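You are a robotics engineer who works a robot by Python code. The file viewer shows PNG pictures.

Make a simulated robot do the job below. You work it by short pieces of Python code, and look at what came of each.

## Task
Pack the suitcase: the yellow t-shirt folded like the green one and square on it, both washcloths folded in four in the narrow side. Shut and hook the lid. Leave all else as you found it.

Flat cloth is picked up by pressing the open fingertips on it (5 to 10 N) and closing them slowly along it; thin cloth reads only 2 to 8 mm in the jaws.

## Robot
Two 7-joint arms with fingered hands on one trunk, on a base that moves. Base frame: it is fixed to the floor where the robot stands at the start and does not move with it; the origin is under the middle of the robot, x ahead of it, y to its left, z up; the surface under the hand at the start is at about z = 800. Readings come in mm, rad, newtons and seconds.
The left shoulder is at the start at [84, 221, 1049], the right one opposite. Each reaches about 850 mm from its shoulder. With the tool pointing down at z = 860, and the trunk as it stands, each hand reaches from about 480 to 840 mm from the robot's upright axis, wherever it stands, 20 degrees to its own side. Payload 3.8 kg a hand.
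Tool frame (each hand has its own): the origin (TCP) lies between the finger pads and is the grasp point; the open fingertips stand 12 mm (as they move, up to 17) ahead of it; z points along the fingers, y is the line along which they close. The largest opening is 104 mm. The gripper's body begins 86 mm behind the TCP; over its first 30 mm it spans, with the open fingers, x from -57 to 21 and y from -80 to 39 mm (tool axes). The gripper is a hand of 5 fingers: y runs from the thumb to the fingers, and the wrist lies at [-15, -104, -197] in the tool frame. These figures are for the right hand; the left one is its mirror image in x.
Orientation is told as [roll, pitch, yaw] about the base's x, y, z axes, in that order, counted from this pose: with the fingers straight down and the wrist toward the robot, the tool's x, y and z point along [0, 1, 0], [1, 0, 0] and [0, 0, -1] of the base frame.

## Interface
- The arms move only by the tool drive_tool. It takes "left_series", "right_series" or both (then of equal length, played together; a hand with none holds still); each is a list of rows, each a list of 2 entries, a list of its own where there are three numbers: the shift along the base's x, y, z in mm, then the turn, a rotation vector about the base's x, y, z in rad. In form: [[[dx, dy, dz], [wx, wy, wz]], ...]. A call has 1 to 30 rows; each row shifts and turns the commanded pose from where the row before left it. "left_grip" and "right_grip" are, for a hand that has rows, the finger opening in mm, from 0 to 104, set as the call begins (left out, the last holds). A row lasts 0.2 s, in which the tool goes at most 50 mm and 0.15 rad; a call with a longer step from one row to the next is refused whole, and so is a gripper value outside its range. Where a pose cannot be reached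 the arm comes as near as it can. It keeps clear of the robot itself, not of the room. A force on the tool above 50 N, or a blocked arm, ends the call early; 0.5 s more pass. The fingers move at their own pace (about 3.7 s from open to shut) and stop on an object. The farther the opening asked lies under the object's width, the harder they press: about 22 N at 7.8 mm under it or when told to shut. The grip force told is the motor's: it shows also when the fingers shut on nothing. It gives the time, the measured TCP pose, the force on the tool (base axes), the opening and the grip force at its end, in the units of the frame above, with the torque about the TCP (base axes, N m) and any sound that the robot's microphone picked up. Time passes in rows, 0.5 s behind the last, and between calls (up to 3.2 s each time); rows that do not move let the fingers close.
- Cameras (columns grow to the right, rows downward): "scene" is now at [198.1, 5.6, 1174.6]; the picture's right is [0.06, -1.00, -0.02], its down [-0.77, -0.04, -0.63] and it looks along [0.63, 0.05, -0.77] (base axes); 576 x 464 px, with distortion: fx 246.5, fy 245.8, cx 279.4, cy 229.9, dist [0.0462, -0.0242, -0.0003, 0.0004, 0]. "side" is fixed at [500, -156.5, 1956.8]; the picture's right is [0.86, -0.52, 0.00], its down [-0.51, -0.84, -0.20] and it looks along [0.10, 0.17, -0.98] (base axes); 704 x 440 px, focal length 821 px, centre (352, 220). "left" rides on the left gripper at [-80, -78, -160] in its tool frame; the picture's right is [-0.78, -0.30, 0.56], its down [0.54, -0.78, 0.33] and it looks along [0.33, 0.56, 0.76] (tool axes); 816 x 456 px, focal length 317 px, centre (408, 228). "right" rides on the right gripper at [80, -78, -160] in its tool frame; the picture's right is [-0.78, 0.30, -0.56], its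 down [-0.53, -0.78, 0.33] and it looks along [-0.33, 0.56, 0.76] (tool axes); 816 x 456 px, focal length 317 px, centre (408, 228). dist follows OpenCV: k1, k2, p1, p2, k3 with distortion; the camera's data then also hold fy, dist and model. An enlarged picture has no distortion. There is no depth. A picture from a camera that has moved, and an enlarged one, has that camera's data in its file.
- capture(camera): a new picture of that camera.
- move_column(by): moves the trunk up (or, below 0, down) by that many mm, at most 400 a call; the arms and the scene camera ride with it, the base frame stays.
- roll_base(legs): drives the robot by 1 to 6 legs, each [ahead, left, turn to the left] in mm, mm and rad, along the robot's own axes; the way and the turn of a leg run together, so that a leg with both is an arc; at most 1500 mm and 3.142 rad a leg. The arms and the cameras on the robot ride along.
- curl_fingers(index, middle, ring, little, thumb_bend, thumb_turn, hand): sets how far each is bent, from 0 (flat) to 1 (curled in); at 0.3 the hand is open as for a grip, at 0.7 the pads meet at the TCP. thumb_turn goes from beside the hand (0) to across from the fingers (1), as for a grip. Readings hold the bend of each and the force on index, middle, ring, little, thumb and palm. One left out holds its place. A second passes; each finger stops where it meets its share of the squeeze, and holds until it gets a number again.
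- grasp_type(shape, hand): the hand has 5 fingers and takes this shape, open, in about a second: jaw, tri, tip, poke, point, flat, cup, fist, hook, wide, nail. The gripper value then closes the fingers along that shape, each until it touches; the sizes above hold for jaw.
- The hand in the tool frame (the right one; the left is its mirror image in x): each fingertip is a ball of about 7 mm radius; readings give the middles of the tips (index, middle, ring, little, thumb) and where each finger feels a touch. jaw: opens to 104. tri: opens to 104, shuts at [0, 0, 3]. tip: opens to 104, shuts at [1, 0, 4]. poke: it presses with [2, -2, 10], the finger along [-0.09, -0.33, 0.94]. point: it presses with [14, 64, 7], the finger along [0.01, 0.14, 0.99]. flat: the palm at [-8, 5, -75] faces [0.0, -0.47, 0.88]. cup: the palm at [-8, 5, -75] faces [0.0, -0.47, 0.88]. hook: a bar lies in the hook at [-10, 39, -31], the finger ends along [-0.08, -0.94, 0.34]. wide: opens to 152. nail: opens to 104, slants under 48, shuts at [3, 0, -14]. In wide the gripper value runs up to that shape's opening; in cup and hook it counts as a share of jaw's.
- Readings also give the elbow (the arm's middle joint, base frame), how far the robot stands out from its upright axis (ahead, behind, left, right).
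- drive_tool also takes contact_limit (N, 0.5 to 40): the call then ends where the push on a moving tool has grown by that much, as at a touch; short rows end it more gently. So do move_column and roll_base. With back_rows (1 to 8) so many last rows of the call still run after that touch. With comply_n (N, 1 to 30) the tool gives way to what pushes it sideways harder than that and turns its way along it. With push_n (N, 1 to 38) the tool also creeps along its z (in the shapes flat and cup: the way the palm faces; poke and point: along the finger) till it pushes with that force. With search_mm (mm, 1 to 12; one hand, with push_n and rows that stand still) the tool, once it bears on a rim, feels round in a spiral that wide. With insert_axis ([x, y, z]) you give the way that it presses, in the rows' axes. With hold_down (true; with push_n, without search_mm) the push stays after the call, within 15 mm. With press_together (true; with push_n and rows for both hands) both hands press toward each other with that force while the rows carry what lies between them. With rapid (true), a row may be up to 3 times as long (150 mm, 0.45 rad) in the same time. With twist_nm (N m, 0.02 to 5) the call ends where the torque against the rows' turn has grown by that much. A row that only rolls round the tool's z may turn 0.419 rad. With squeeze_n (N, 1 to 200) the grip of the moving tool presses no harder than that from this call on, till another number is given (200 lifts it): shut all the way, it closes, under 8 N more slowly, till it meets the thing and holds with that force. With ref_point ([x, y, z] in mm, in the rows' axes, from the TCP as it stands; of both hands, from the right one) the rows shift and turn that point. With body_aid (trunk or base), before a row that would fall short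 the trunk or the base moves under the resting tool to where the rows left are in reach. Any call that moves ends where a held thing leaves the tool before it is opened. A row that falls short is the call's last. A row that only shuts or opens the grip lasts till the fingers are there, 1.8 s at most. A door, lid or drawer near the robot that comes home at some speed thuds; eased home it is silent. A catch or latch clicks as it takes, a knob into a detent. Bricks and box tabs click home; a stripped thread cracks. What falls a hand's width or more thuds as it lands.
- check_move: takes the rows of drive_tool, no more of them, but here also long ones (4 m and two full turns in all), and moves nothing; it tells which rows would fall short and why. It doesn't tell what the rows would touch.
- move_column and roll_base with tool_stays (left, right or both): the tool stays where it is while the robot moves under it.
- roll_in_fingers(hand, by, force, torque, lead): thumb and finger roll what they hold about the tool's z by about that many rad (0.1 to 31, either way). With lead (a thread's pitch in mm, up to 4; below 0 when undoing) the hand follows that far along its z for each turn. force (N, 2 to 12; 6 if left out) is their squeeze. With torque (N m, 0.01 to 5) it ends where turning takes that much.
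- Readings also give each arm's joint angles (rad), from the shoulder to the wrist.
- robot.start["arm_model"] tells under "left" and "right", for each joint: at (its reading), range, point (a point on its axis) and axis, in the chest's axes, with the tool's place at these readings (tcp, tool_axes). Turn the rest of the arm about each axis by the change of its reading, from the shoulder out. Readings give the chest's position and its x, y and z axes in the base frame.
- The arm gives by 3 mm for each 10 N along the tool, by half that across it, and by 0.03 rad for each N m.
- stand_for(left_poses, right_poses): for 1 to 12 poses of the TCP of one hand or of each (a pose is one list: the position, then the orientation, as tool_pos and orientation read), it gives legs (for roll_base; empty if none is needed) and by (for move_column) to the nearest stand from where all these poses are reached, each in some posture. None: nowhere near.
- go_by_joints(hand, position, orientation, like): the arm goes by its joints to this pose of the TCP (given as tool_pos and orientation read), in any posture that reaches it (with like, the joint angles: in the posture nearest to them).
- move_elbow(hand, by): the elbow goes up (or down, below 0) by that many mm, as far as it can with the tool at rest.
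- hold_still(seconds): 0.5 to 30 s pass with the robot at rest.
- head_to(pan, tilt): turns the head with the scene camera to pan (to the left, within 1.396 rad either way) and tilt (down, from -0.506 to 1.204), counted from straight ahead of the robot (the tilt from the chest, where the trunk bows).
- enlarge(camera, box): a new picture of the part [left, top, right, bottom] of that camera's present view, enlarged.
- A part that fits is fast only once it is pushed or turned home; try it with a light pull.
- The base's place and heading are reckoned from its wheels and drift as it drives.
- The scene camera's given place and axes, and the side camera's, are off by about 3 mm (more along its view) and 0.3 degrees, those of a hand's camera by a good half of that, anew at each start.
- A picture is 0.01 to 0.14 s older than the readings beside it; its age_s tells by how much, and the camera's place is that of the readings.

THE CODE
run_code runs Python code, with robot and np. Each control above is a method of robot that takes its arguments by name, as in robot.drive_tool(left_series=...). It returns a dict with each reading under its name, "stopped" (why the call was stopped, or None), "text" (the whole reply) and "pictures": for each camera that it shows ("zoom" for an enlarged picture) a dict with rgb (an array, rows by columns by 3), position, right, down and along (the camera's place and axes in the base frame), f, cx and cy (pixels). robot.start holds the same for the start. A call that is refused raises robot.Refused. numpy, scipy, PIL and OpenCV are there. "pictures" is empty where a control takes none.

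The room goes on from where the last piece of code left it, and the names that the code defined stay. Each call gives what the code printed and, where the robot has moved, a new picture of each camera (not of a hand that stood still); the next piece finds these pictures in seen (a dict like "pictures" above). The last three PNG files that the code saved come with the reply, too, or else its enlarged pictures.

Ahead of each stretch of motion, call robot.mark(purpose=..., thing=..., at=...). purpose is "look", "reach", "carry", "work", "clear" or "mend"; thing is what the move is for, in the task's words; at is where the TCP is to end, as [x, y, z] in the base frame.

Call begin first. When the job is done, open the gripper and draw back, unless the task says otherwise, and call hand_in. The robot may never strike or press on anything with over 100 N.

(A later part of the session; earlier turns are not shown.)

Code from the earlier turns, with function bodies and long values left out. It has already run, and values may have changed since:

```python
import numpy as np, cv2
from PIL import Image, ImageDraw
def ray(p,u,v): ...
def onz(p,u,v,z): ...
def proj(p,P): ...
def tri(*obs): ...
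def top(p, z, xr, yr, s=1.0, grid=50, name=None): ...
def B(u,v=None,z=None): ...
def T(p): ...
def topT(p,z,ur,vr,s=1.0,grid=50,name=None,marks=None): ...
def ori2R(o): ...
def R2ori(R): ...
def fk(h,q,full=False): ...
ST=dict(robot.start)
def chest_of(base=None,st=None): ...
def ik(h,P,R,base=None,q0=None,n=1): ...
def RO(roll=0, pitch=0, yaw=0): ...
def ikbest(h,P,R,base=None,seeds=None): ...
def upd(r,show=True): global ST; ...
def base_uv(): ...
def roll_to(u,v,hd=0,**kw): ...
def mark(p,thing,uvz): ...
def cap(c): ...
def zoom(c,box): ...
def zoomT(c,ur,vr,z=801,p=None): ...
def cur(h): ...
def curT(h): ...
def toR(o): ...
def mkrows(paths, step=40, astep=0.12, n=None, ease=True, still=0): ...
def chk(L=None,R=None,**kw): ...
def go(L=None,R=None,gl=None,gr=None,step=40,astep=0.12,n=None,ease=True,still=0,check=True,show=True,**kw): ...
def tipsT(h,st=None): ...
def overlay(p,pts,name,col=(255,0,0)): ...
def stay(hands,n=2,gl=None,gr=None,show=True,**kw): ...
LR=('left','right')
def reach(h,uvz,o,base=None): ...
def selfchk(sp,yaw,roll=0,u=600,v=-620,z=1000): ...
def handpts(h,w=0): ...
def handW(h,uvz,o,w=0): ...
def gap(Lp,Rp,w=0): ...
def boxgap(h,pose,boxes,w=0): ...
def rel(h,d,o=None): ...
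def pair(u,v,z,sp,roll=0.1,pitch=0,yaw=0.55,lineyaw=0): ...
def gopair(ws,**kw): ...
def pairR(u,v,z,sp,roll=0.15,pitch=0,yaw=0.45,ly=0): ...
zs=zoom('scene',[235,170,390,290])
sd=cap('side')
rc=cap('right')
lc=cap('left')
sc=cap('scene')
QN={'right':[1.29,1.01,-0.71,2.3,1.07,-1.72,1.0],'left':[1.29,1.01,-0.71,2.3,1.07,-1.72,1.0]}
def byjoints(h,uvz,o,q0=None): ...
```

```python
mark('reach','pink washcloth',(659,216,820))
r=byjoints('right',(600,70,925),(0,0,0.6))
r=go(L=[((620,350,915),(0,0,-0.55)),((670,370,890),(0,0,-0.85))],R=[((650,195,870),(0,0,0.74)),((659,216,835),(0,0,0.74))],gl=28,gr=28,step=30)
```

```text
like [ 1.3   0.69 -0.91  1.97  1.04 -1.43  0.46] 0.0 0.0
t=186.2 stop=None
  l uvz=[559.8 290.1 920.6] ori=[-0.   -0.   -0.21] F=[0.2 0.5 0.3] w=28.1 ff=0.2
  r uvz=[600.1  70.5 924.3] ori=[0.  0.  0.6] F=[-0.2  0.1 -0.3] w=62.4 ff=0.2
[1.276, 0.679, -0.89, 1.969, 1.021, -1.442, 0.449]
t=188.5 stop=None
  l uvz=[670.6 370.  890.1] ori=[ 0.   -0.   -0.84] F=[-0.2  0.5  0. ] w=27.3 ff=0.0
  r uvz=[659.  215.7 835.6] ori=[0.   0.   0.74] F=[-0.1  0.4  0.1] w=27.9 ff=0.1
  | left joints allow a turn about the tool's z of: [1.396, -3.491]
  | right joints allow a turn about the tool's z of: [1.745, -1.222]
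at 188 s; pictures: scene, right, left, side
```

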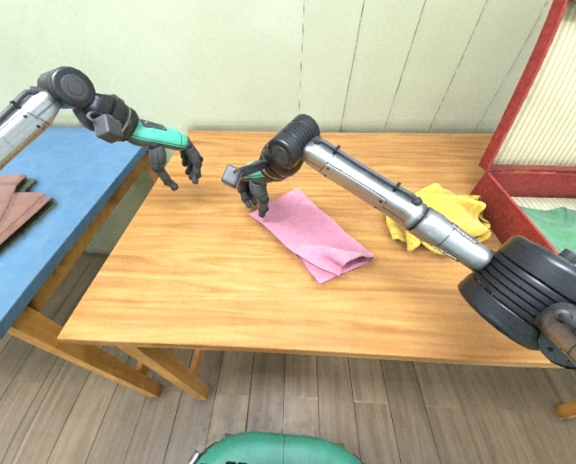

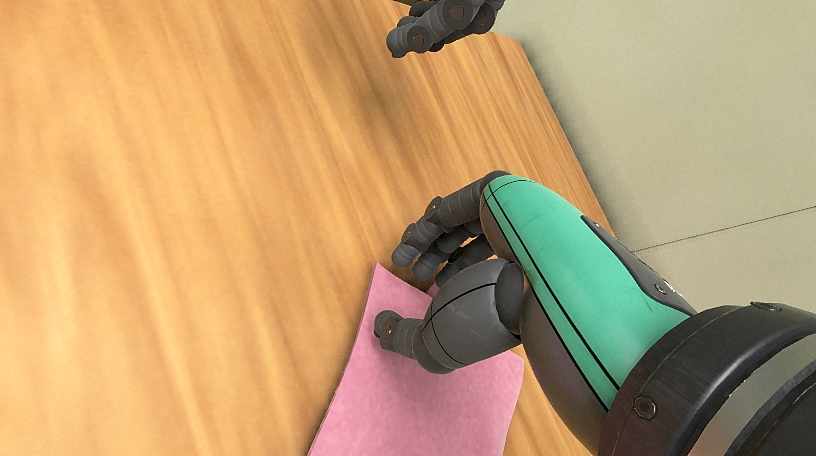

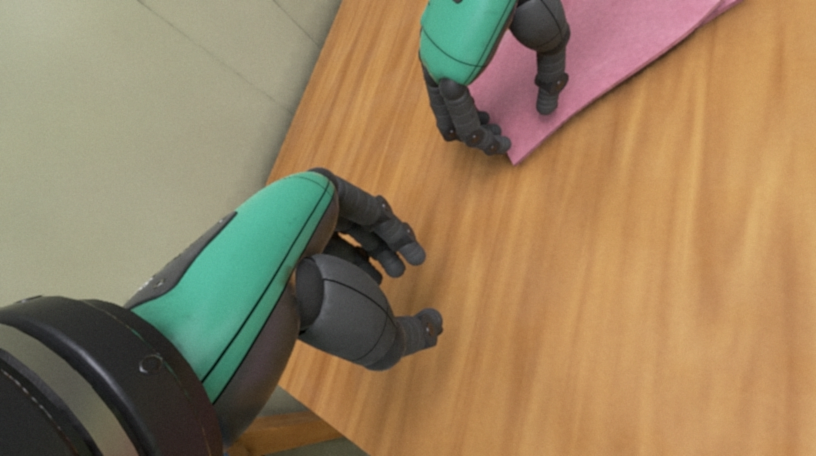

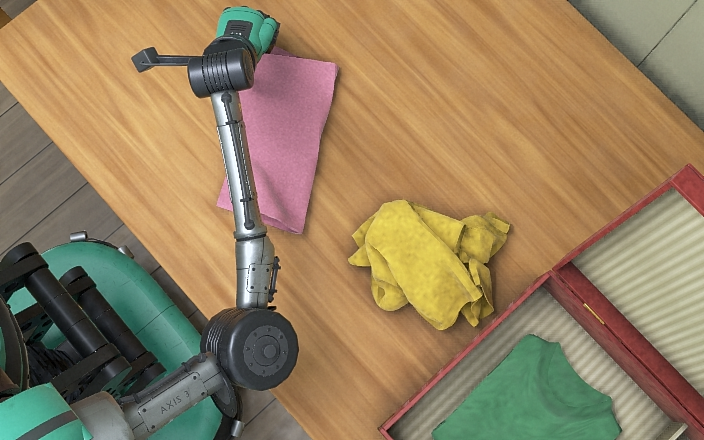

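```python
c=T(onz(seen['right'],376,263,804)); print(c.round(1))
a=np.array([0.74,0.675]); nn=np.array([0.675,-0.74]); p=c[:2]-25*a+14*nn; print(p)
def pinch(hands,F=6,n1=4,n2=5):
    stay(hands,n1,push_n=F,show=False)
    return stay(hands,n2,gl=0 if 'left' in hands else None,gr=0 if 'right' in hands else None,push_n=F)
r=go(R=[((p[0],p[1],818),None)],step=12,show=False)
r=pinch(['right'])
mark('work','pink washcloth',(725,50,900))
r=go(R=[((668,200,870),(0,0,0.74)),((700,130,915),(0,0,0.6)),((722,45,900),(0,0,0.4))],L=[((672,365,890),None),((680,320,885),None),((688,225,850),(0,0,-0.85))],step=22)
```

```text
[668.2 237.  804. ]
[659.18564545 209.76261415]
t=193.4 stop=None
  l uvz=[670.1 369.6 890.5] ori=[ 0.   -0.   -0.84] F=[0.2 0.1 0.1] w=27.3 ff=0.1
  r uvz=[658.9 210.4 813.7] ori=[-0.   -0.    0.74] F=[-1.3 -0.9  6.7] w=0.0 ff=22.1
  | right joints allow a turn about the tool's z of: [1.92, -1.222]
t=196.5 stop=None
  l uvz=[688.2 226.4 849.3] ori=[-0.    0.   -0.85] F=[0.1 0.3 0. ] w=27.3 ff=0.1
  r uvz=[722.7  44.1 896.6] ori=[0.  0.  0.4] F=[-0.5  0.5 -0.3] w=0.0 ff=21.9
  | left joints allow a turn about the tool's z of: [1.222, -2.793]
  | right joints allow a turn about the tool's z of: [1.92, -1.396]
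at 196 s; pictures: scene, right, left, side
```

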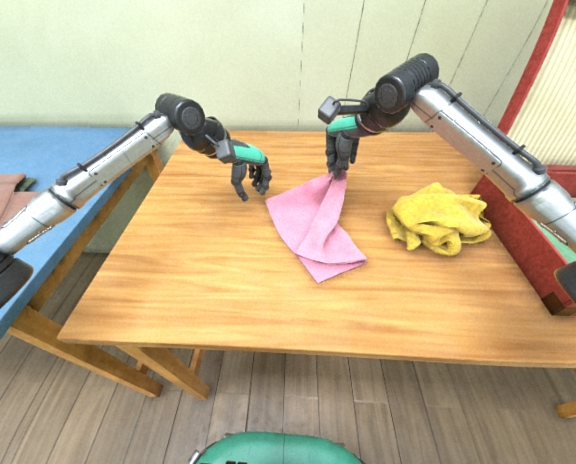

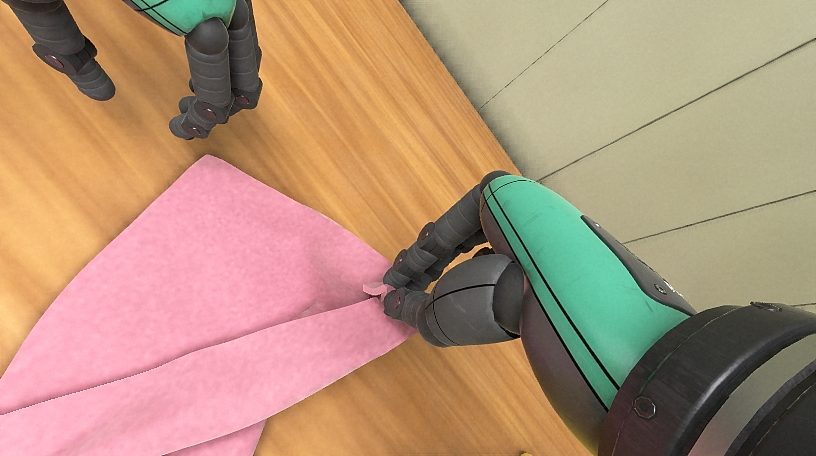

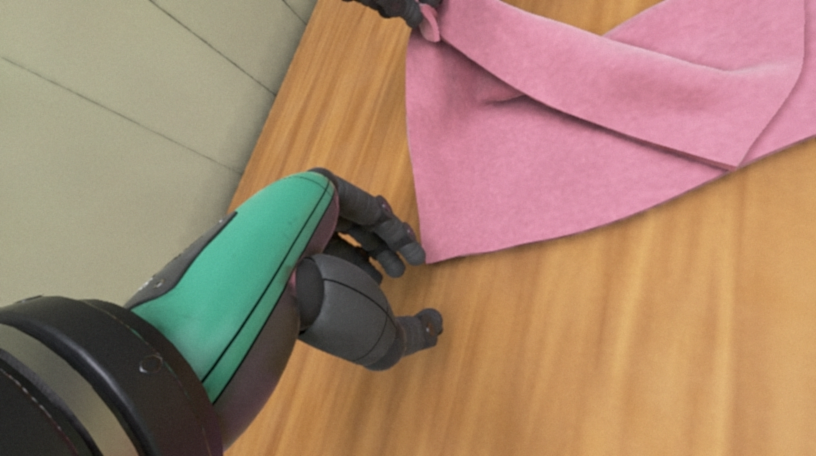

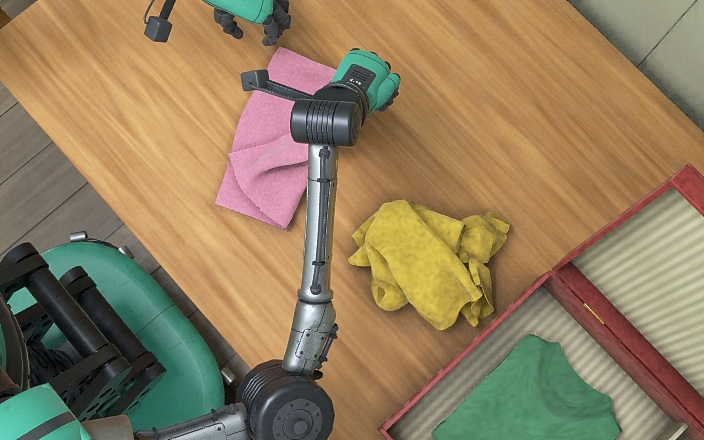

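```python
lc=seen['left']
c=T(onz(lc,424,264,804))[:2]; e1=T(onz(lc,560,236,804))[:2]-c; e2=T(onz(lc,416,190,808))[:2]-c; e1/=np.linalg.norm(e1); e2/=np.linalg.norm(e2); print(c.round(1),e1.round(2),e2.round(2))
p=c+21*e1+24*e2; yw=np.arctan2(e2[1],e2[0]); print(p,yw)
mark('reach','pink washcloth',(p[0],p[1],816))
r=go(L=[((p[0],p[1]+6,838),(0,0,-0.95)),((p[0],p[1],818),(0,0,-0.95))],step=14,show=False)
r=pinch(['left'])
mark('work','pink washcloth',(620,20,1080))
r=go(L=[((690,200,880),(0,0,-0.9)),((640,235,1085),(0,-0.2,-0.6))],R=[((715,35,925),(0,0,0.4)),((640,25,1085),(0,-0.2,0.3))],step=30,still=2)
```

```text
[716.3 205.6] [-0.93 -0.36] [ 0.4  -0.92]
[706.37217686 176.12688686] -1.1561553445631392
t=202.2 stop=None
  l uvz=[706.4 175.5 812.9] ori=[ 0.   -0.   -0.95] F=[0.3 0.5 6. ] w=0.0 ff=22.2
  r uvz=[722.3  44.4 896.8] ori=[0.  0.  0.4] F=[-0.3  0.5 -0.7] w=0.0 ff=22.1
  | left joints allow a turn about the tool's z of: [0.873, -2.094]
t=204.9 stop=None
  l uvz=[ 639.2  233.3 1081.6] ori=[-0.  -0.2 -0.6] F=[ 0.1 -6.  -0.1] w=0.0 ff=22.0
  r uvz=[ 639.3   26.9 1084.9] ori=[ 0.   -0.21  0.3 ] F=[-0.5  6.3 -0.3] w=0.0 ff=22.3
  | left joints allow a turn about the tool's z of: [1.92, -2.967]
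  | right joints allow a turn about the tool's z of: [2.618, -2.269]
at 205 s; pictures: scene, right, left, side
```

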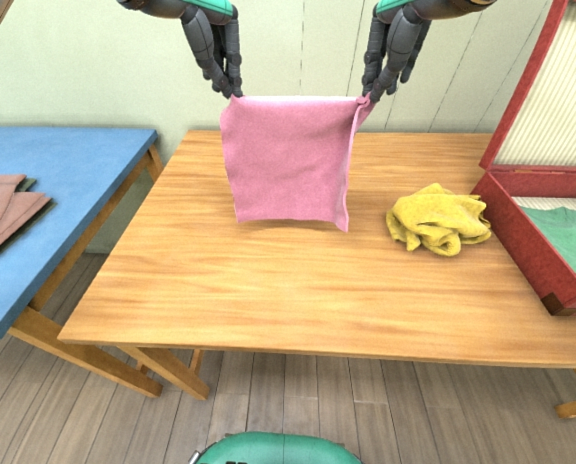

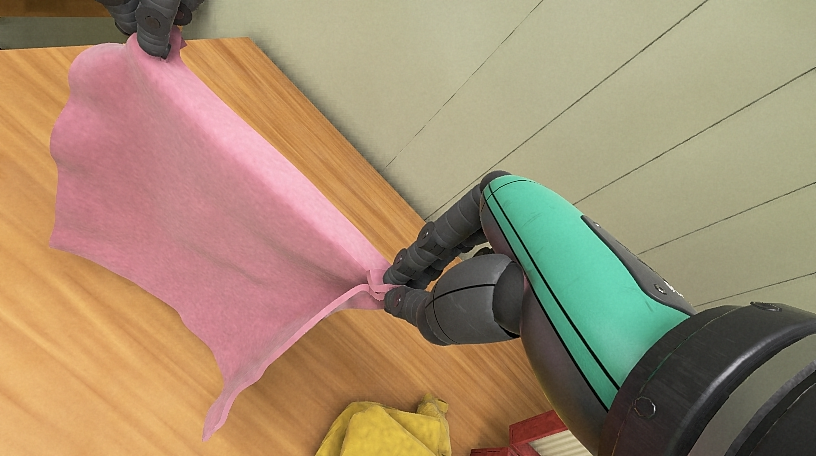

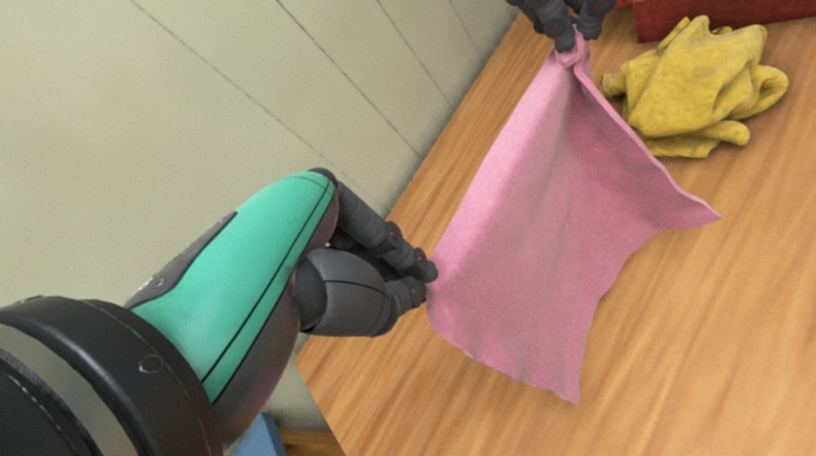

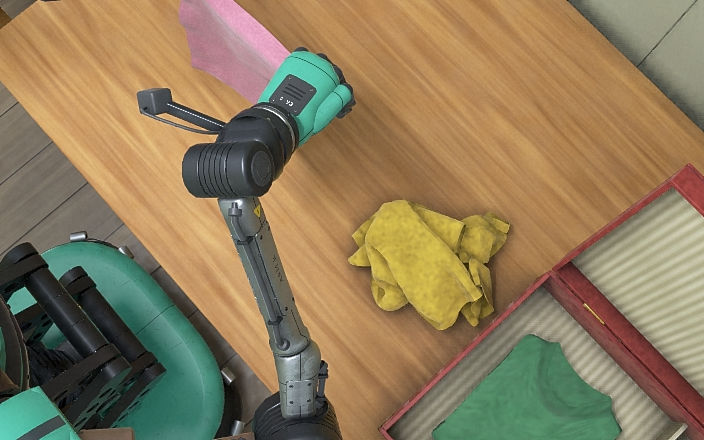

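```python
r=go(L=[((490,250,1085),(0,0,-0.9))],R=[((490,50,1085),(0,0,1.9))],step=25,astep=0.13,still=3)
```

```text
t=211.6 stop=None
  l uvz=[ 491.3  251.2 1085.1] ori=[ 0.   0.  -0.9] F=[-0.1 -2.4  0. ] w=0.0 ff=22.0
  r uvz=[ 491.2   48.3 1085.1] ori=[-0.   -0.    1.89] F=[-0.1  2.9 -0.2] w=0.0 ff=22.2
  | left joints allow a turn about the tool's z of: [2.793, -3.316]
  | right joints allow a turn about the tool's z of: [4.189, -1.745]
at 212 s; pictures: scene, right, left, side
```

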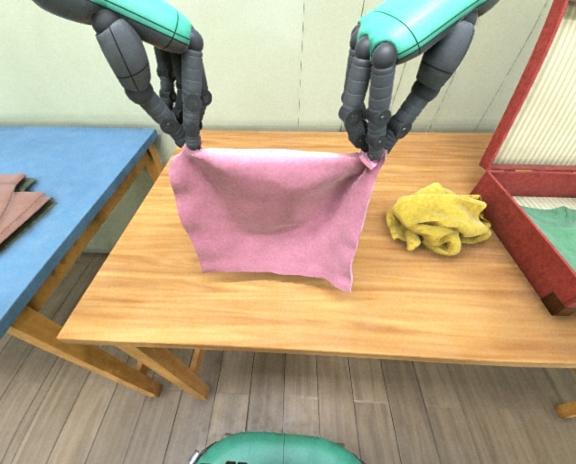

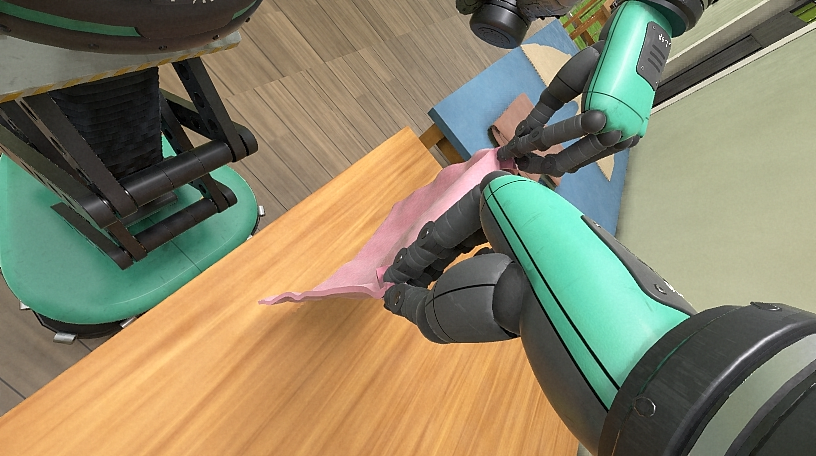

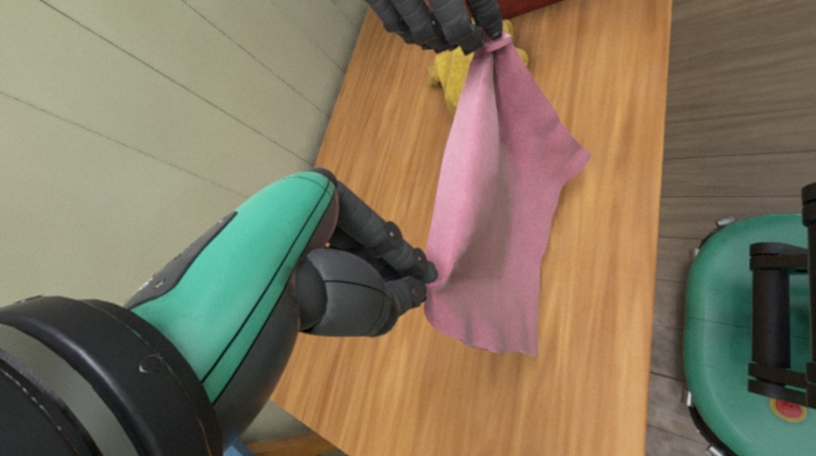

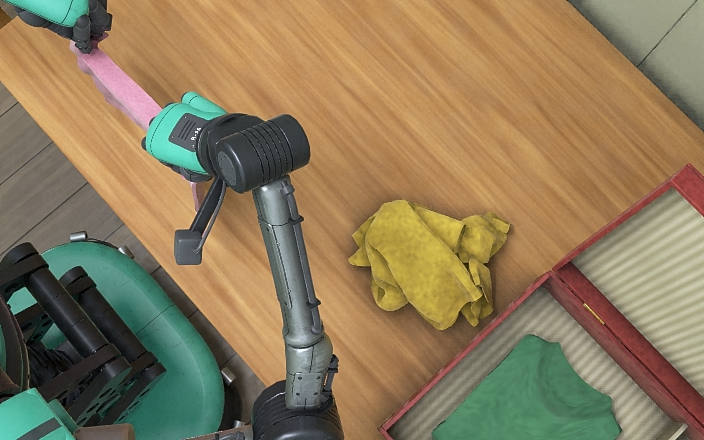

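```python
mark('work','pink washcloth',(725,50,820))
pts=[(470,1062,1.9),(500,1020,1.9),(600,918,1.75),(685,840,1.5),(725,820,1.35)]
r=go(L=[((u,250,z),(0,0,-0.9)) for u,z,y in pts],R=[((u,50,z),(0,0,y)) for u,z,y in pts],step=28)
r=go(L=[((728,251,821),None)],R=[((728,48,821),None)],gl=30,gr=30,n=5,ease=False,show=False)
r=go(L=[((735,258,860),None),((680,275,885),(0,0,-0.4)),((610,265,865),(0,0,-0.08))],R=[((735,42,860),None),((680,25,885),(0,0,0.6)),((610,35,865),(0,0,0.08))],gl=31,gr=31,astep=0.14)
sc=cap('scene'); zs=zoomT('scene',(440,800),(-20,330),p=sc); topT(zs,804,(430,800),(-30,330),2.2,name='a.png');
```

```text
t=215.1 stop=None
  l uvz=[724.4 250.1 820.6] ori=[ 0.    0.   -0.91] F=[-0.  -1.3  0. ] w=0.0 ff=21.8
  r uvz=[723.9  49.9 822.2] ori=[0.   0.   1.35] F=[-1.7  1.6  3.2] w=0.0 ff=22.2
  | left joints allow a turn about the tool's z of: [0.698, -2.443]
  | right joints allow a turn about the tool's z of: [2.793, -0.349]
t=221.3 stop=None
  l uvz=[609.7 266.1 865.3] ori=[-0.   -0.   -0.08] F=[0.3 0.  0.3] w=28.6 ff=0.0
  r uvz=[609.6  35.  865. ] ori=[-0.    0.    0.08] F=[-0.1  0.4 -0.1] w=31.1 ff=0.0
  | left joints allow a turn about the tool's z of: [3.665, -2.443]
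  | right joints allow a turn about the tool's z of: [2.094, -3.665]
at 221 s; pictures: scene, right, left, side, a.png
```

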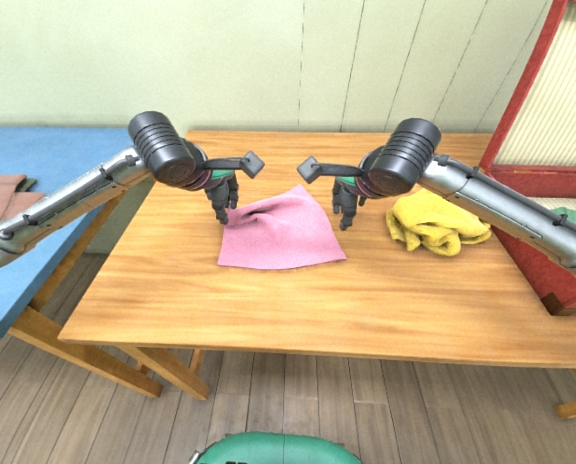

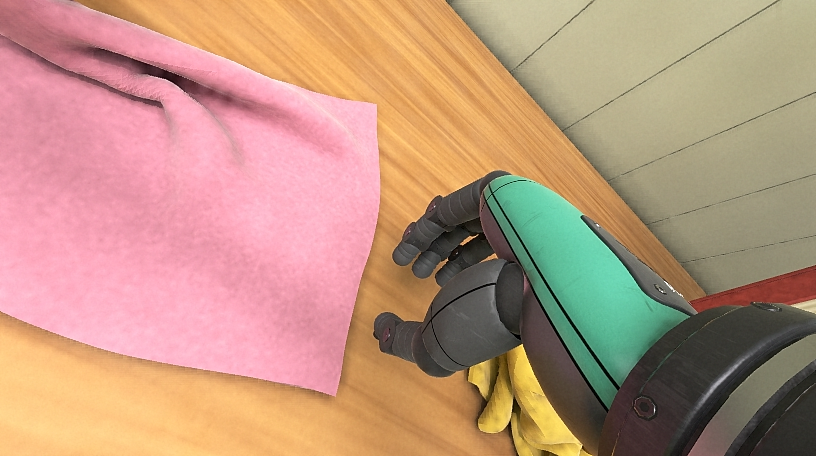

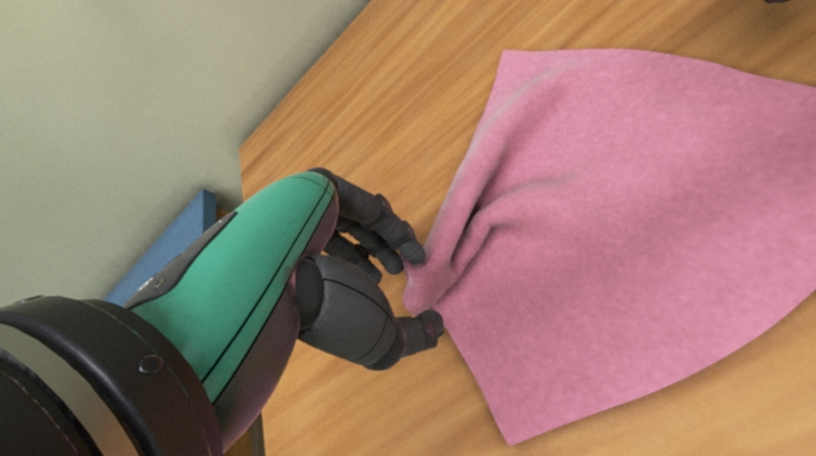

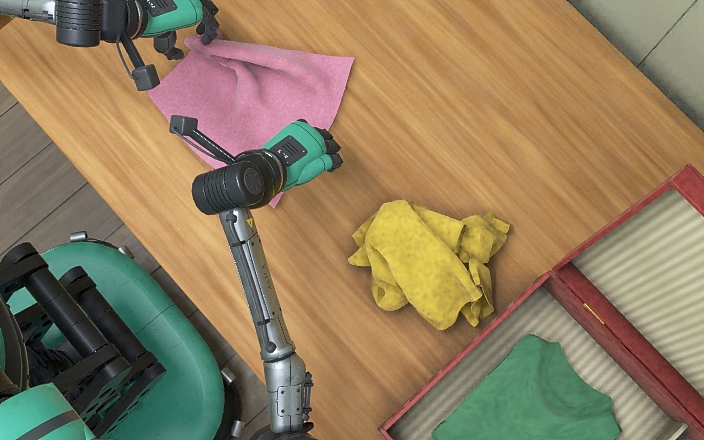

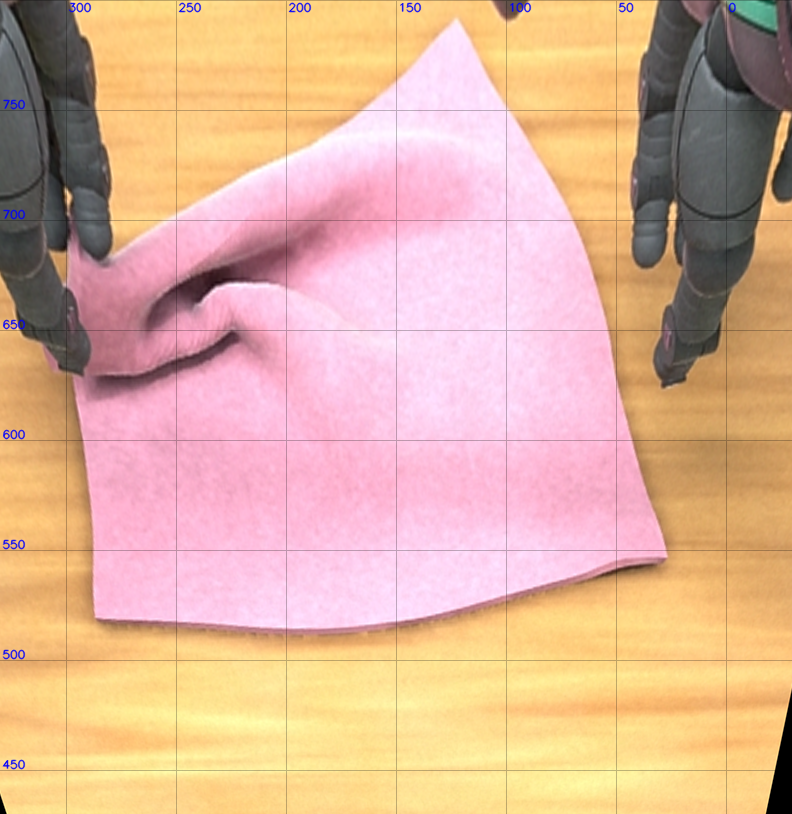

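```python
mark('mend','pink washcloth',(765,325,830))
r=go(L=[((700,300,850),(0,0,-0.2)),((762,328,828),(0,0,-0.4))],step=25,show=False)
r=upd(robot.curl_fingers(hand='left',index=0.35))
```

```text
t=224.7 stop=None
  l uvz=[762.1 326.9 827.6] ori=[ 0.   0.  -0.4] F=[-0.1  0.3 -0.2] w=60.8 ff=0.0
  r uvz=[610.1  34.9 865.1] ori=[-0.    0.    0.08] F=[-0.3  0.4  0.1] w=31.1 ff=0.1
at 225 s; pictures: scene, left, side
```

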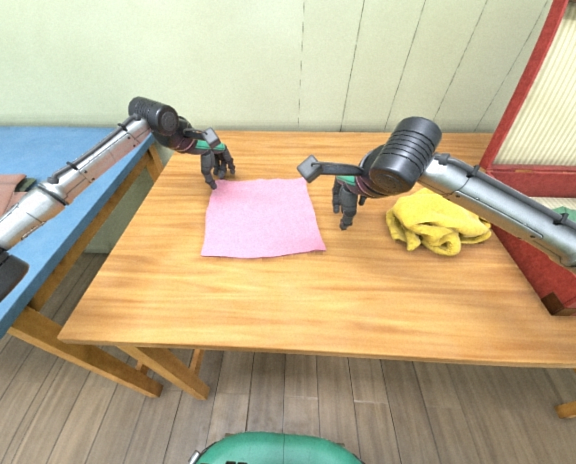

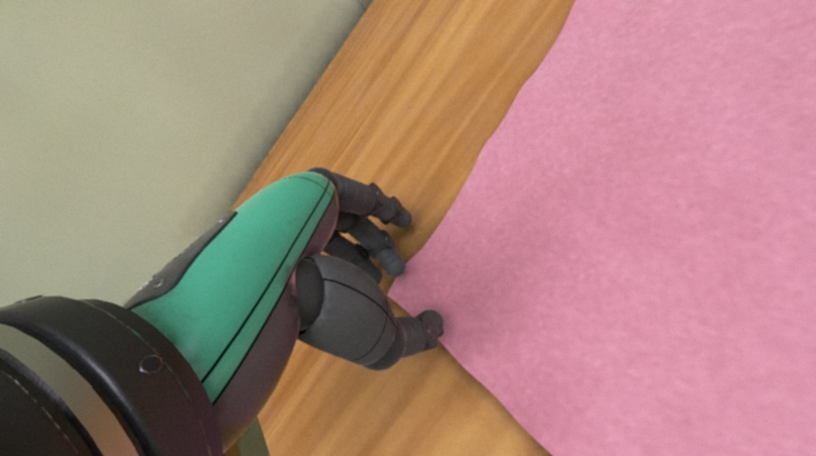

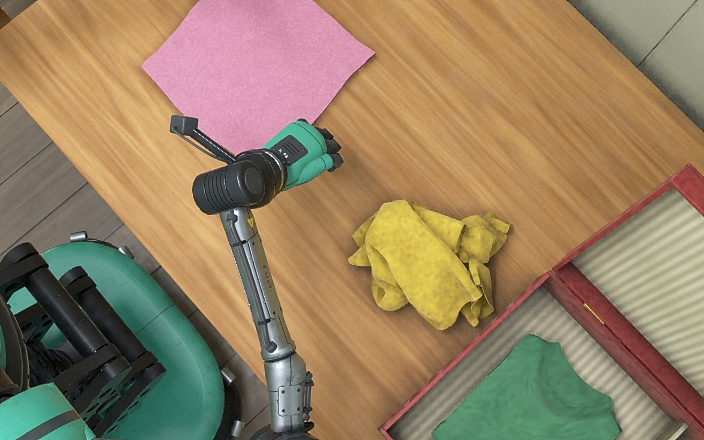

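```python
zs=zoom('scene',[190,160,340,270]); rc=cap('right'); lc=seen['left']; sd=seen['side']
a=topT(zs,804,(500,860),(30,380),1.6); b=topT(rc,804,(500,860),(30,380),1.6); c=topT(lc,804,(500,860),(30,380),1.6)
Image.fromarray(np.hstack([a,b,c])).save('a.png')
```

```text
at 225 s; pictures: a.png
```

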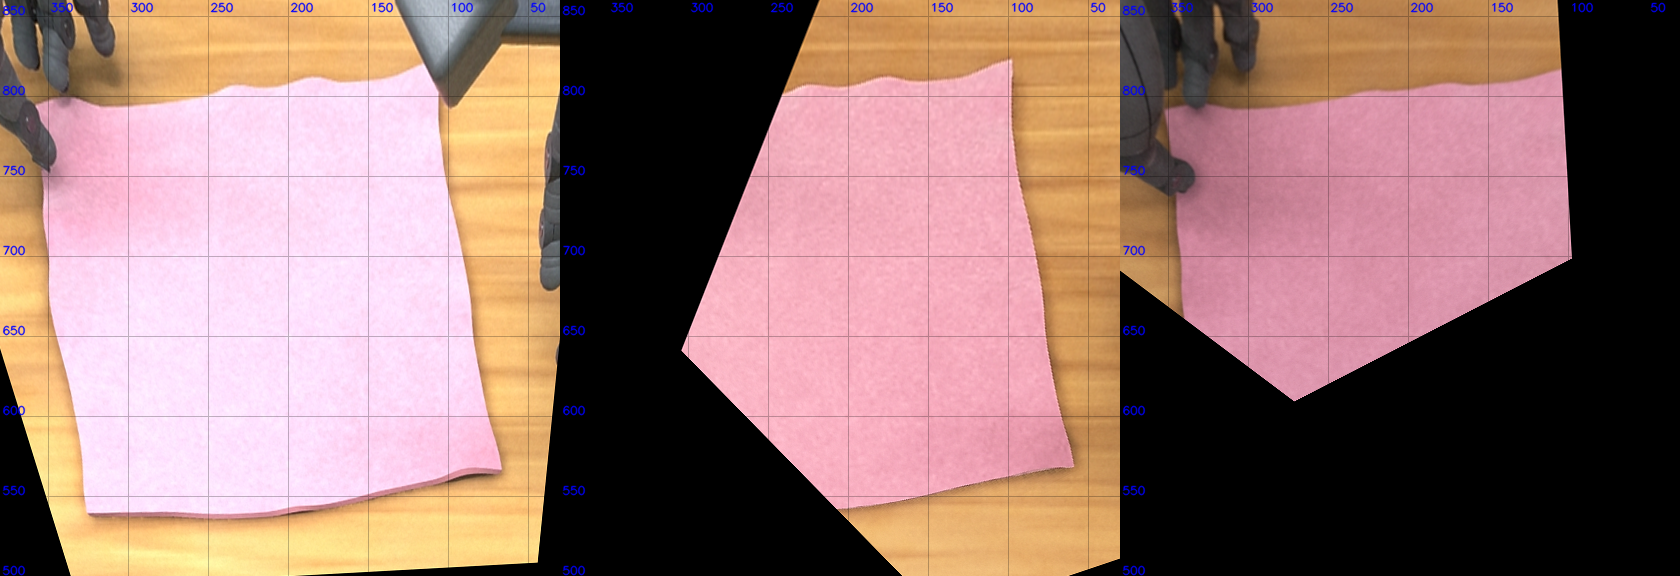

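```python
mark('reach','pink washcloth',(691,103,816))
r=go(L=[((755,330,860),(0,0,-0.3)),((690,322,855),(0,0,-0.05)),((667,319,819),(0,0,0.03))],R=[((635,55,865),(0,0,0.1)),((680,95,850),(0,0,0.17)),((691,103,819),(0,0,0.19))],gl=31,gr=31,step=25,show=False)
r=pinch(LR,7,4,6)
mark('work','pink washcloth',(600,90,822))
ly=-0.7; tv=np.array([np.cos(ly),np.sin(ly)]); e=np.array([590,195.])
ws=[pairR(680,210,875,215,0,0,0.08,0.08),pairR(700,150,955,214,0,-0.08,0.1,-0.35)]+[pairR(*(e+s*tv),z,214,0,p,0.1,ly) for s,z,p in ((140,945,-0.12),(130,922,-0.15),(85,870,-0.25),(37,834,-0.35),(0,824,-0.35))]
print([gap(*w) for w in ws])
r=gopair(ws,step=26)
```

```text
t=231.1 stop=None
  l uvz=[666.4 318.3 813.6] ori=[-0.   -0.    0.03] F=[ 0.  -0.4  8. ] w=0.0 ff=22.2
  r uvz=[689.8 103.5 814.4] ori=[-0.    0.    0.19] F=[-1.5 -0.3  6.3] w=0.0 ff=21.8
  | left joints allow a turn about the tool's z of: [2.443, -2.443]
  | right joints allow a turn about the tool's z of: [1.745, -1.745]
[9.3, 12.0, 12.0, 12.0, 12.0, 12.0, 12.0]
t=235.4 stop=None
  l uvz=[659.6 277.  819.9] ori=[ 0.04 -0.35 -0.8 ] F=[0.3 0.4 0.8] w=0.0 ff=22.0
  r uvz=[521.6 112.7 819.9] ori=[-0.04 -0.35 -0.59] F=[0.5 0.2 1.4] w=0.0 ff=21.6
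  | left joints allow a turn about the tool's z of: [2.793, -2.094]
  | right joints allow a turn about the tool's z of: [0.524, -1.92]
at 235 s; pictures: scene, right, left, side
```

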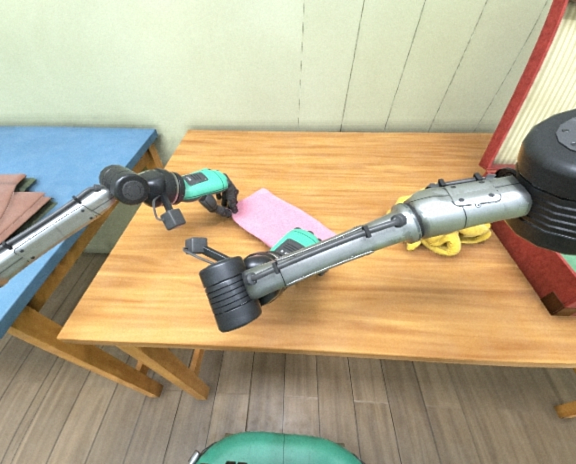

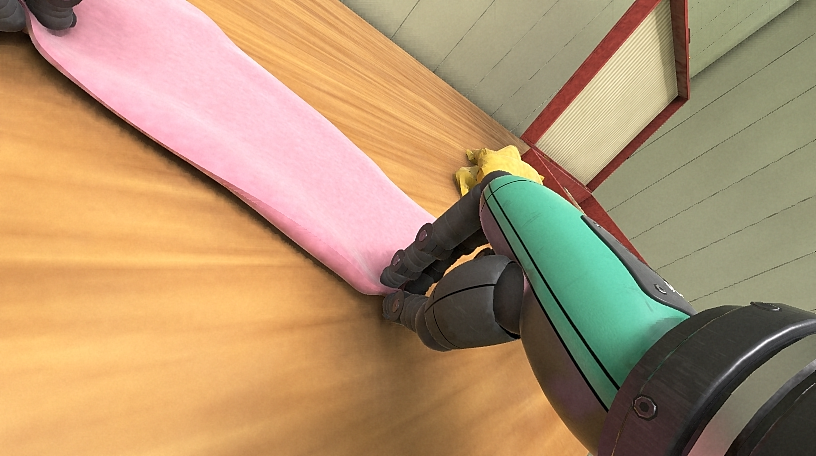

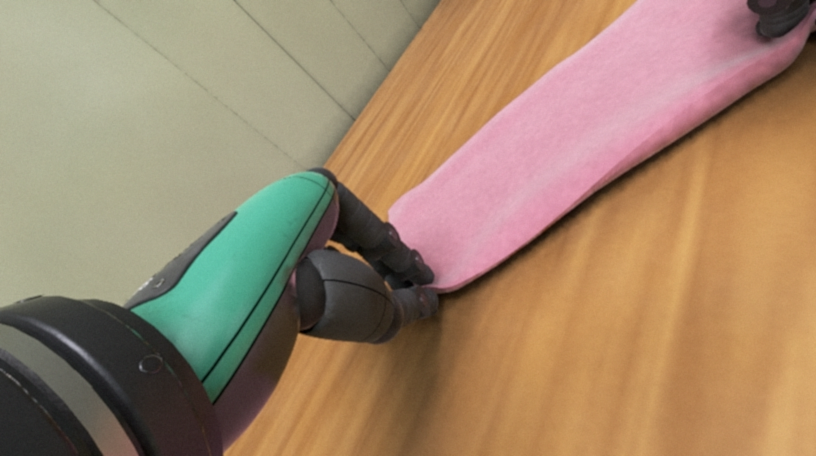

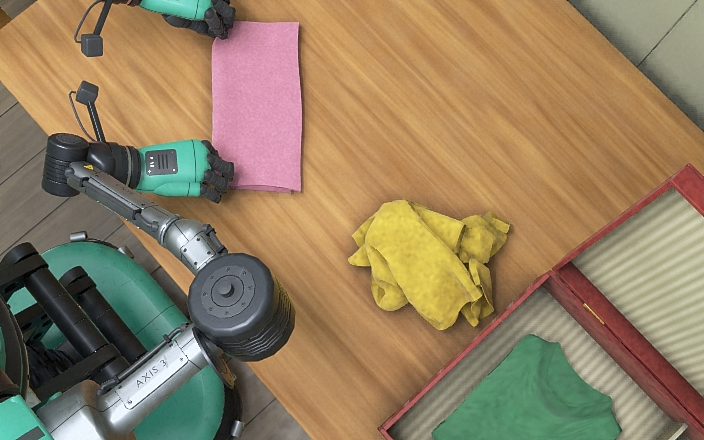

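```python
mark('clear','pink washcloth',(515,118,865))
r=gopair([pairR(*(e-3*tv),826,214,0,-0.33,0.1,ly)],gl=23,gr=23,n=4,ease=False,show=False)
r=gopair([pairR(*(e-10*tv),865,216,0,-0.28,0.12,ly)],step=25,show=False)
sc=cap('side'); Image.fromarray(sc['rgb']).save('b.png')
```

```text
at 238 s; pictures: scene, right, left, side, b.png
```

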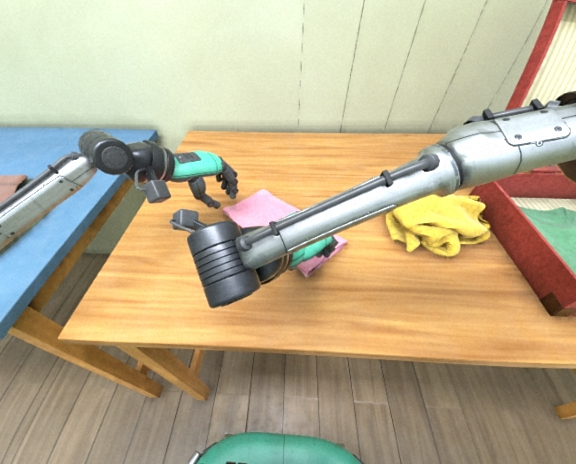

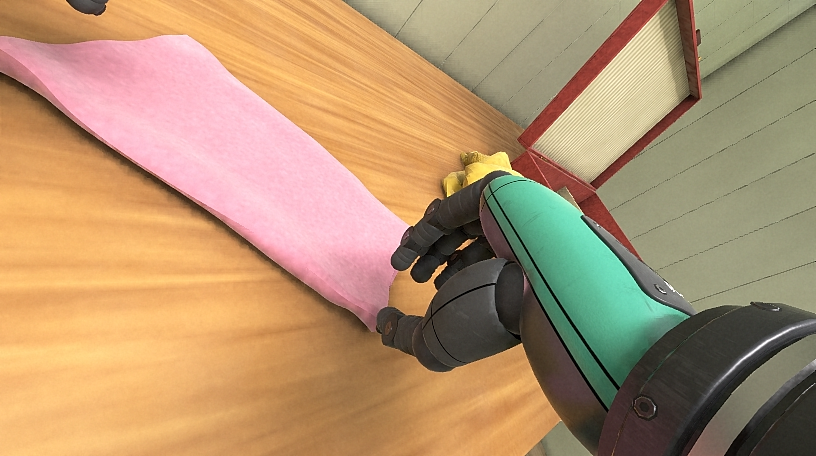

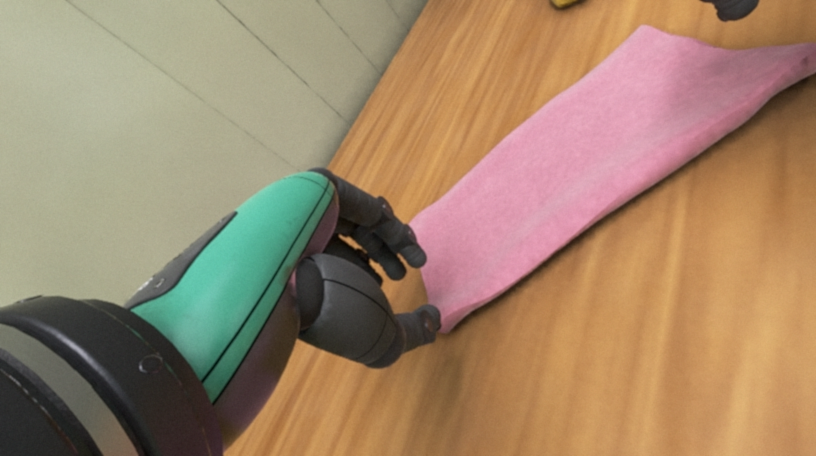

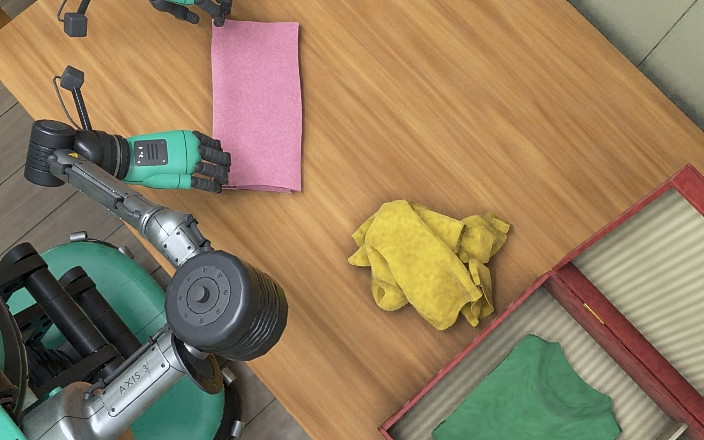

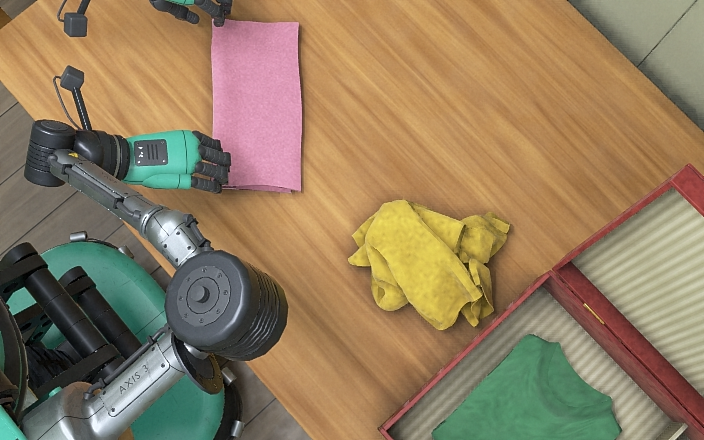

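```python
zs=zoom('side',[190,5,330,205]); Image.fromarray(zs['rgb']).save('b.png')
sd=seen['side']
C=[T(onz(sd,a,b,806))[:2] for a,b in ((213,20),(299,22),(302,191),(213,187))]; print(np.round(C,1))
print(T(onz(seen['right'],187,35,806)).round(1),T(onz(seen['left'],643,25,806)).round(1),T(onz(seen['left'],447,334,810)).round(1),T(onz(seen['right'],376,333,810)).round(1))
mf=(C[0]+C[3])/2; mo=(C[1]+C[2])/2; d=(mo-mf)/np.linalg.norm(mo-mf); ly2=np.arctan2(d[1],d[0])+np.pi/2; print(mf,mo,np.linalg.norm(mo-mf),ly2)
```

```text
[[669.8 299.3]
 [764.2 210.5]
 [595.4  10.2]
 [503.6 100.3]]
[768.2 212.1 806. ] [591.3   9.8 806. ] [658.8 298.5 810. ] [499.1 102.2 810. ]
[586.69667627 199.82379823] [679.82608382 110.32786166] 129.16117533479877 0.8052913041486524
at 238 s; pictures: b.png
```

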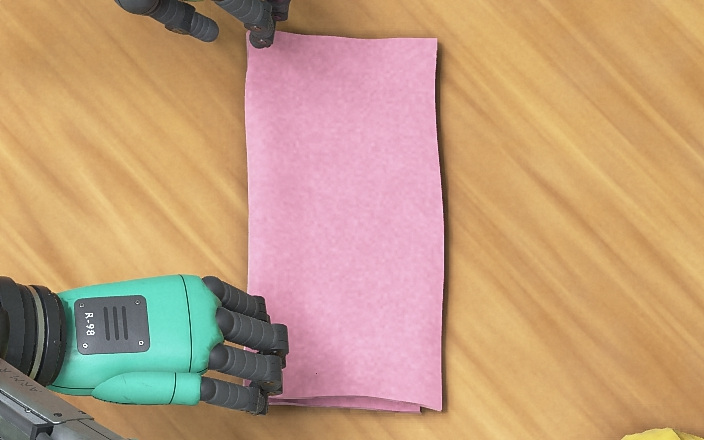

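```python
eL=T(onz(zs,247,219,808))[:2]; eR=T(onz(zs,443,223,806))[:2]; d=(eR-eL)/np.linalg.norm(eR-eL); ly2=np.arctan2(d[1],d[0])+np.pi/2
print(eL,eR,np.linalg.norm(eR-eL),ly2)
pL=eL+16*d+[-3,0]; pR=eR-27*d+[0,3]; cen=(pL+pR)/2; sp=np.linalg.norm(pL-pR); print(cen,sp)
def tipz(h,pose,w):
    t=7+w/2; tp=np.array([[6,t,4],[-11,t,4],[-28,t,0],[-42,t,-12],[0,-t,3]],float)
    if h=='left': tp[:,0]*=-1
    return T(B(pose[0])+tp@toR(pose[1]).T).round(1)
PP=dict(roll=0.23,pitch=-0.05,yaw=0.27)
w=pairR(*cen,822,sp,ly=ly2,**PP); print(gap(*w,32)); print(tipz('left',w[0],32),tipz('right',w[1],32))
ws=[pairR(600,180,895,200,0.08,-0.15,0.2,-0.2),pairR(625,160,885,130,0.2,-0.08,0.27,0.5),pairR(*cen,850,sp+4,ly=ly2,**PP),pairR(*cen,824,sp,ly=ly2,**PP)]
print([gap(*w,32) for w in ws]); chk(L=[w[0] for w in ws],R=[w[1] for w in ws],step=30,astep=0.14)
```

```text
[582.848324   196.38820177] [679.07077995 107.46041468] 131.02256425958558 0.8247764427194005
[625.4203736  157.15727462] 88.29142487494003
1.4
[[616.2 193.8 821.9]
 [607.7 208.  818.3]
 [598.3 222.8 818.7]
 [588.9 236.  827.5]
 [574.2 174.6 816.6]] [[662.6 150.8 821.9]
 [677.5 143.5 818.3]
 [693.  135.3 818.7]
 [706.9 127.  827.5]
 [646.8 107.5 816.6]]
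[45.3, 32.3, 5.4, 1.4]
rows 15 every row is in reach
at 238 s; pictures: scene, side
```

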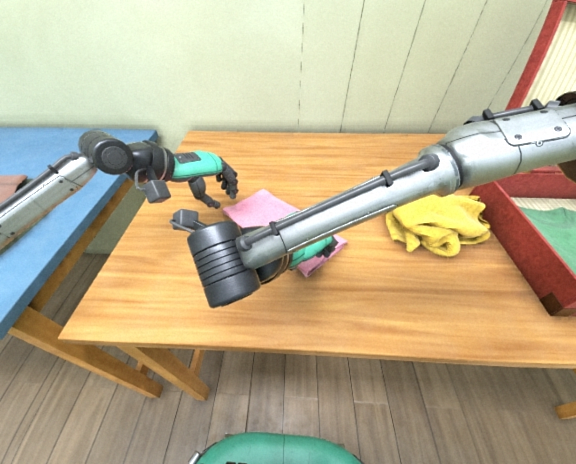

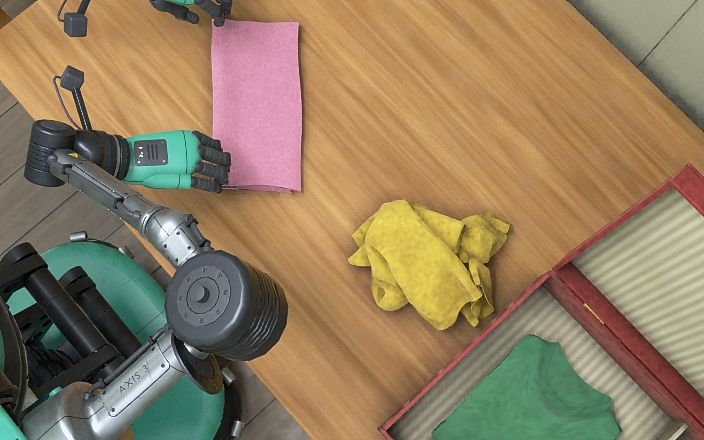

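```python
def pairA(u,v,z,sp,rollL,yawL,rollR,yawR,pitch=0,ly=0):
    return pairR(u,v,z,sp,rollL,pitch,yawL,ly)[0],pairR(u,v,z,sp,rollR,pitch,yawR,ly)[1]
PA=dict(rollL=0.25,yawL=0.4,rollR=0.24,yawR=0.29,pitch=0.0)
ws=[pairR(600,180,895,200,0.08,-0.15,0.2,-0.2),pairR(625,160,885,130,0.2,-0.08,0.3,0.5),pairA(*cen,850,sp+5,ly=ly2,**PA),pairA(*cen,824,sp+1,ly=ly2,**PA)]
print([gap(*w,32) for w in ws]); print(tipz('left',ws[-1][0],32),tipz('right',ws[-1][1],32))
mark('reach','pink washcloth',(*pR,818))
r=gopair(ws,gl=32,gr=32,step=30,astep=0.14,show=False)
r=stay(LR,5,push_n=8)
zz=zoom('right',[270,130,520,380]); Image.fromarray(zz['rgb']).save('a.png')
r=stay(LR,6,gl=0,gr=0,push_n=8)
zz=zoom('right',[270,130,520,380]); Image.fromarray(zz['rgb']).save('b.png')
mark('carry','pink washcloth',(620,60,1040))
r=gopair([pairA(*cen,880,sp,ly=ly2,**PA),pairA(*cen,965,sp+1,ly=ly2-0.1,**PA),pairR(640,170,1040,sp+2,0.22,-0.1,0.4,0)],step=26,still=3)
```

```text
[45.3, 38.6, 27.9, 23.9]
[[616.5 191.1 823.7]
 [609.8 206.3 819.8]
 [602.4 222.1 819.8]
 [594.8 236.6 828.3]
 [572.4 177.3 818.9]] [[662.5 150.6 823. ]
 [677.4 143.4 819.2]
 [693.  135.6 819.2]
 [707.4 127.7 827.7]
 [647.4 106.8 819.5]]
t=242.6 stop=None
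  l uvz=[593.8 185.9 818.2] ori=[-0.24 -0.09  0.44] F=[0.4 0.  6.7] w=32.1 ff=0.1
  r uvz=[657.9 127.2 819.3] ori=[ 0.23 -0.08  1.11] F=[ 0.7 -1.6  7.3] w=32.3 ff=0.1
  | left joints allow a turn about the tool's z of: [4.538, -1.396]
  | right joints allow a turn about the tool's z of: [2.618, -0.873]
t=245.5 stop=None
  l uvz=[595.1 185.1 818.7] ori=[-0.24 -0.1   0.43] F=[ 2.2 -0.9  8.7] w=0.0 ff=22.0
  r uvz=[656.  129.5 819.9] ori=[ 0.23 -0.08  1.11] F=[-2.9  2.5  9.3] w=0.0 ff=21.9
  | left joints allow a turn about the tool's z of: [4.538, -1.396]
  | right joints allow a turn about the tool's z of: [2.618, -0.873]
t=249.1 stop=None
  l uvz=[ 639.4  213.2 1034.3] ori=[-0.17 -0.17 -0.39] F=[ 0.1 -6.  -0.9] w=0.0 ff=21.9
  r uvz=[ 641.   125.1 1034.2] ori=[ 0.17 -0.18  0.39] F=[-0.4  6.5  0.1] w=0.0 ff=22.0
  | left joints allow a turn about the tool's z of: [2.269, -2.967]
  | right joints allow a turn about the tool's z of: [2.443, -2.269]
at 249 s; pictures: scene, right, left, side, a.png, b.png
```

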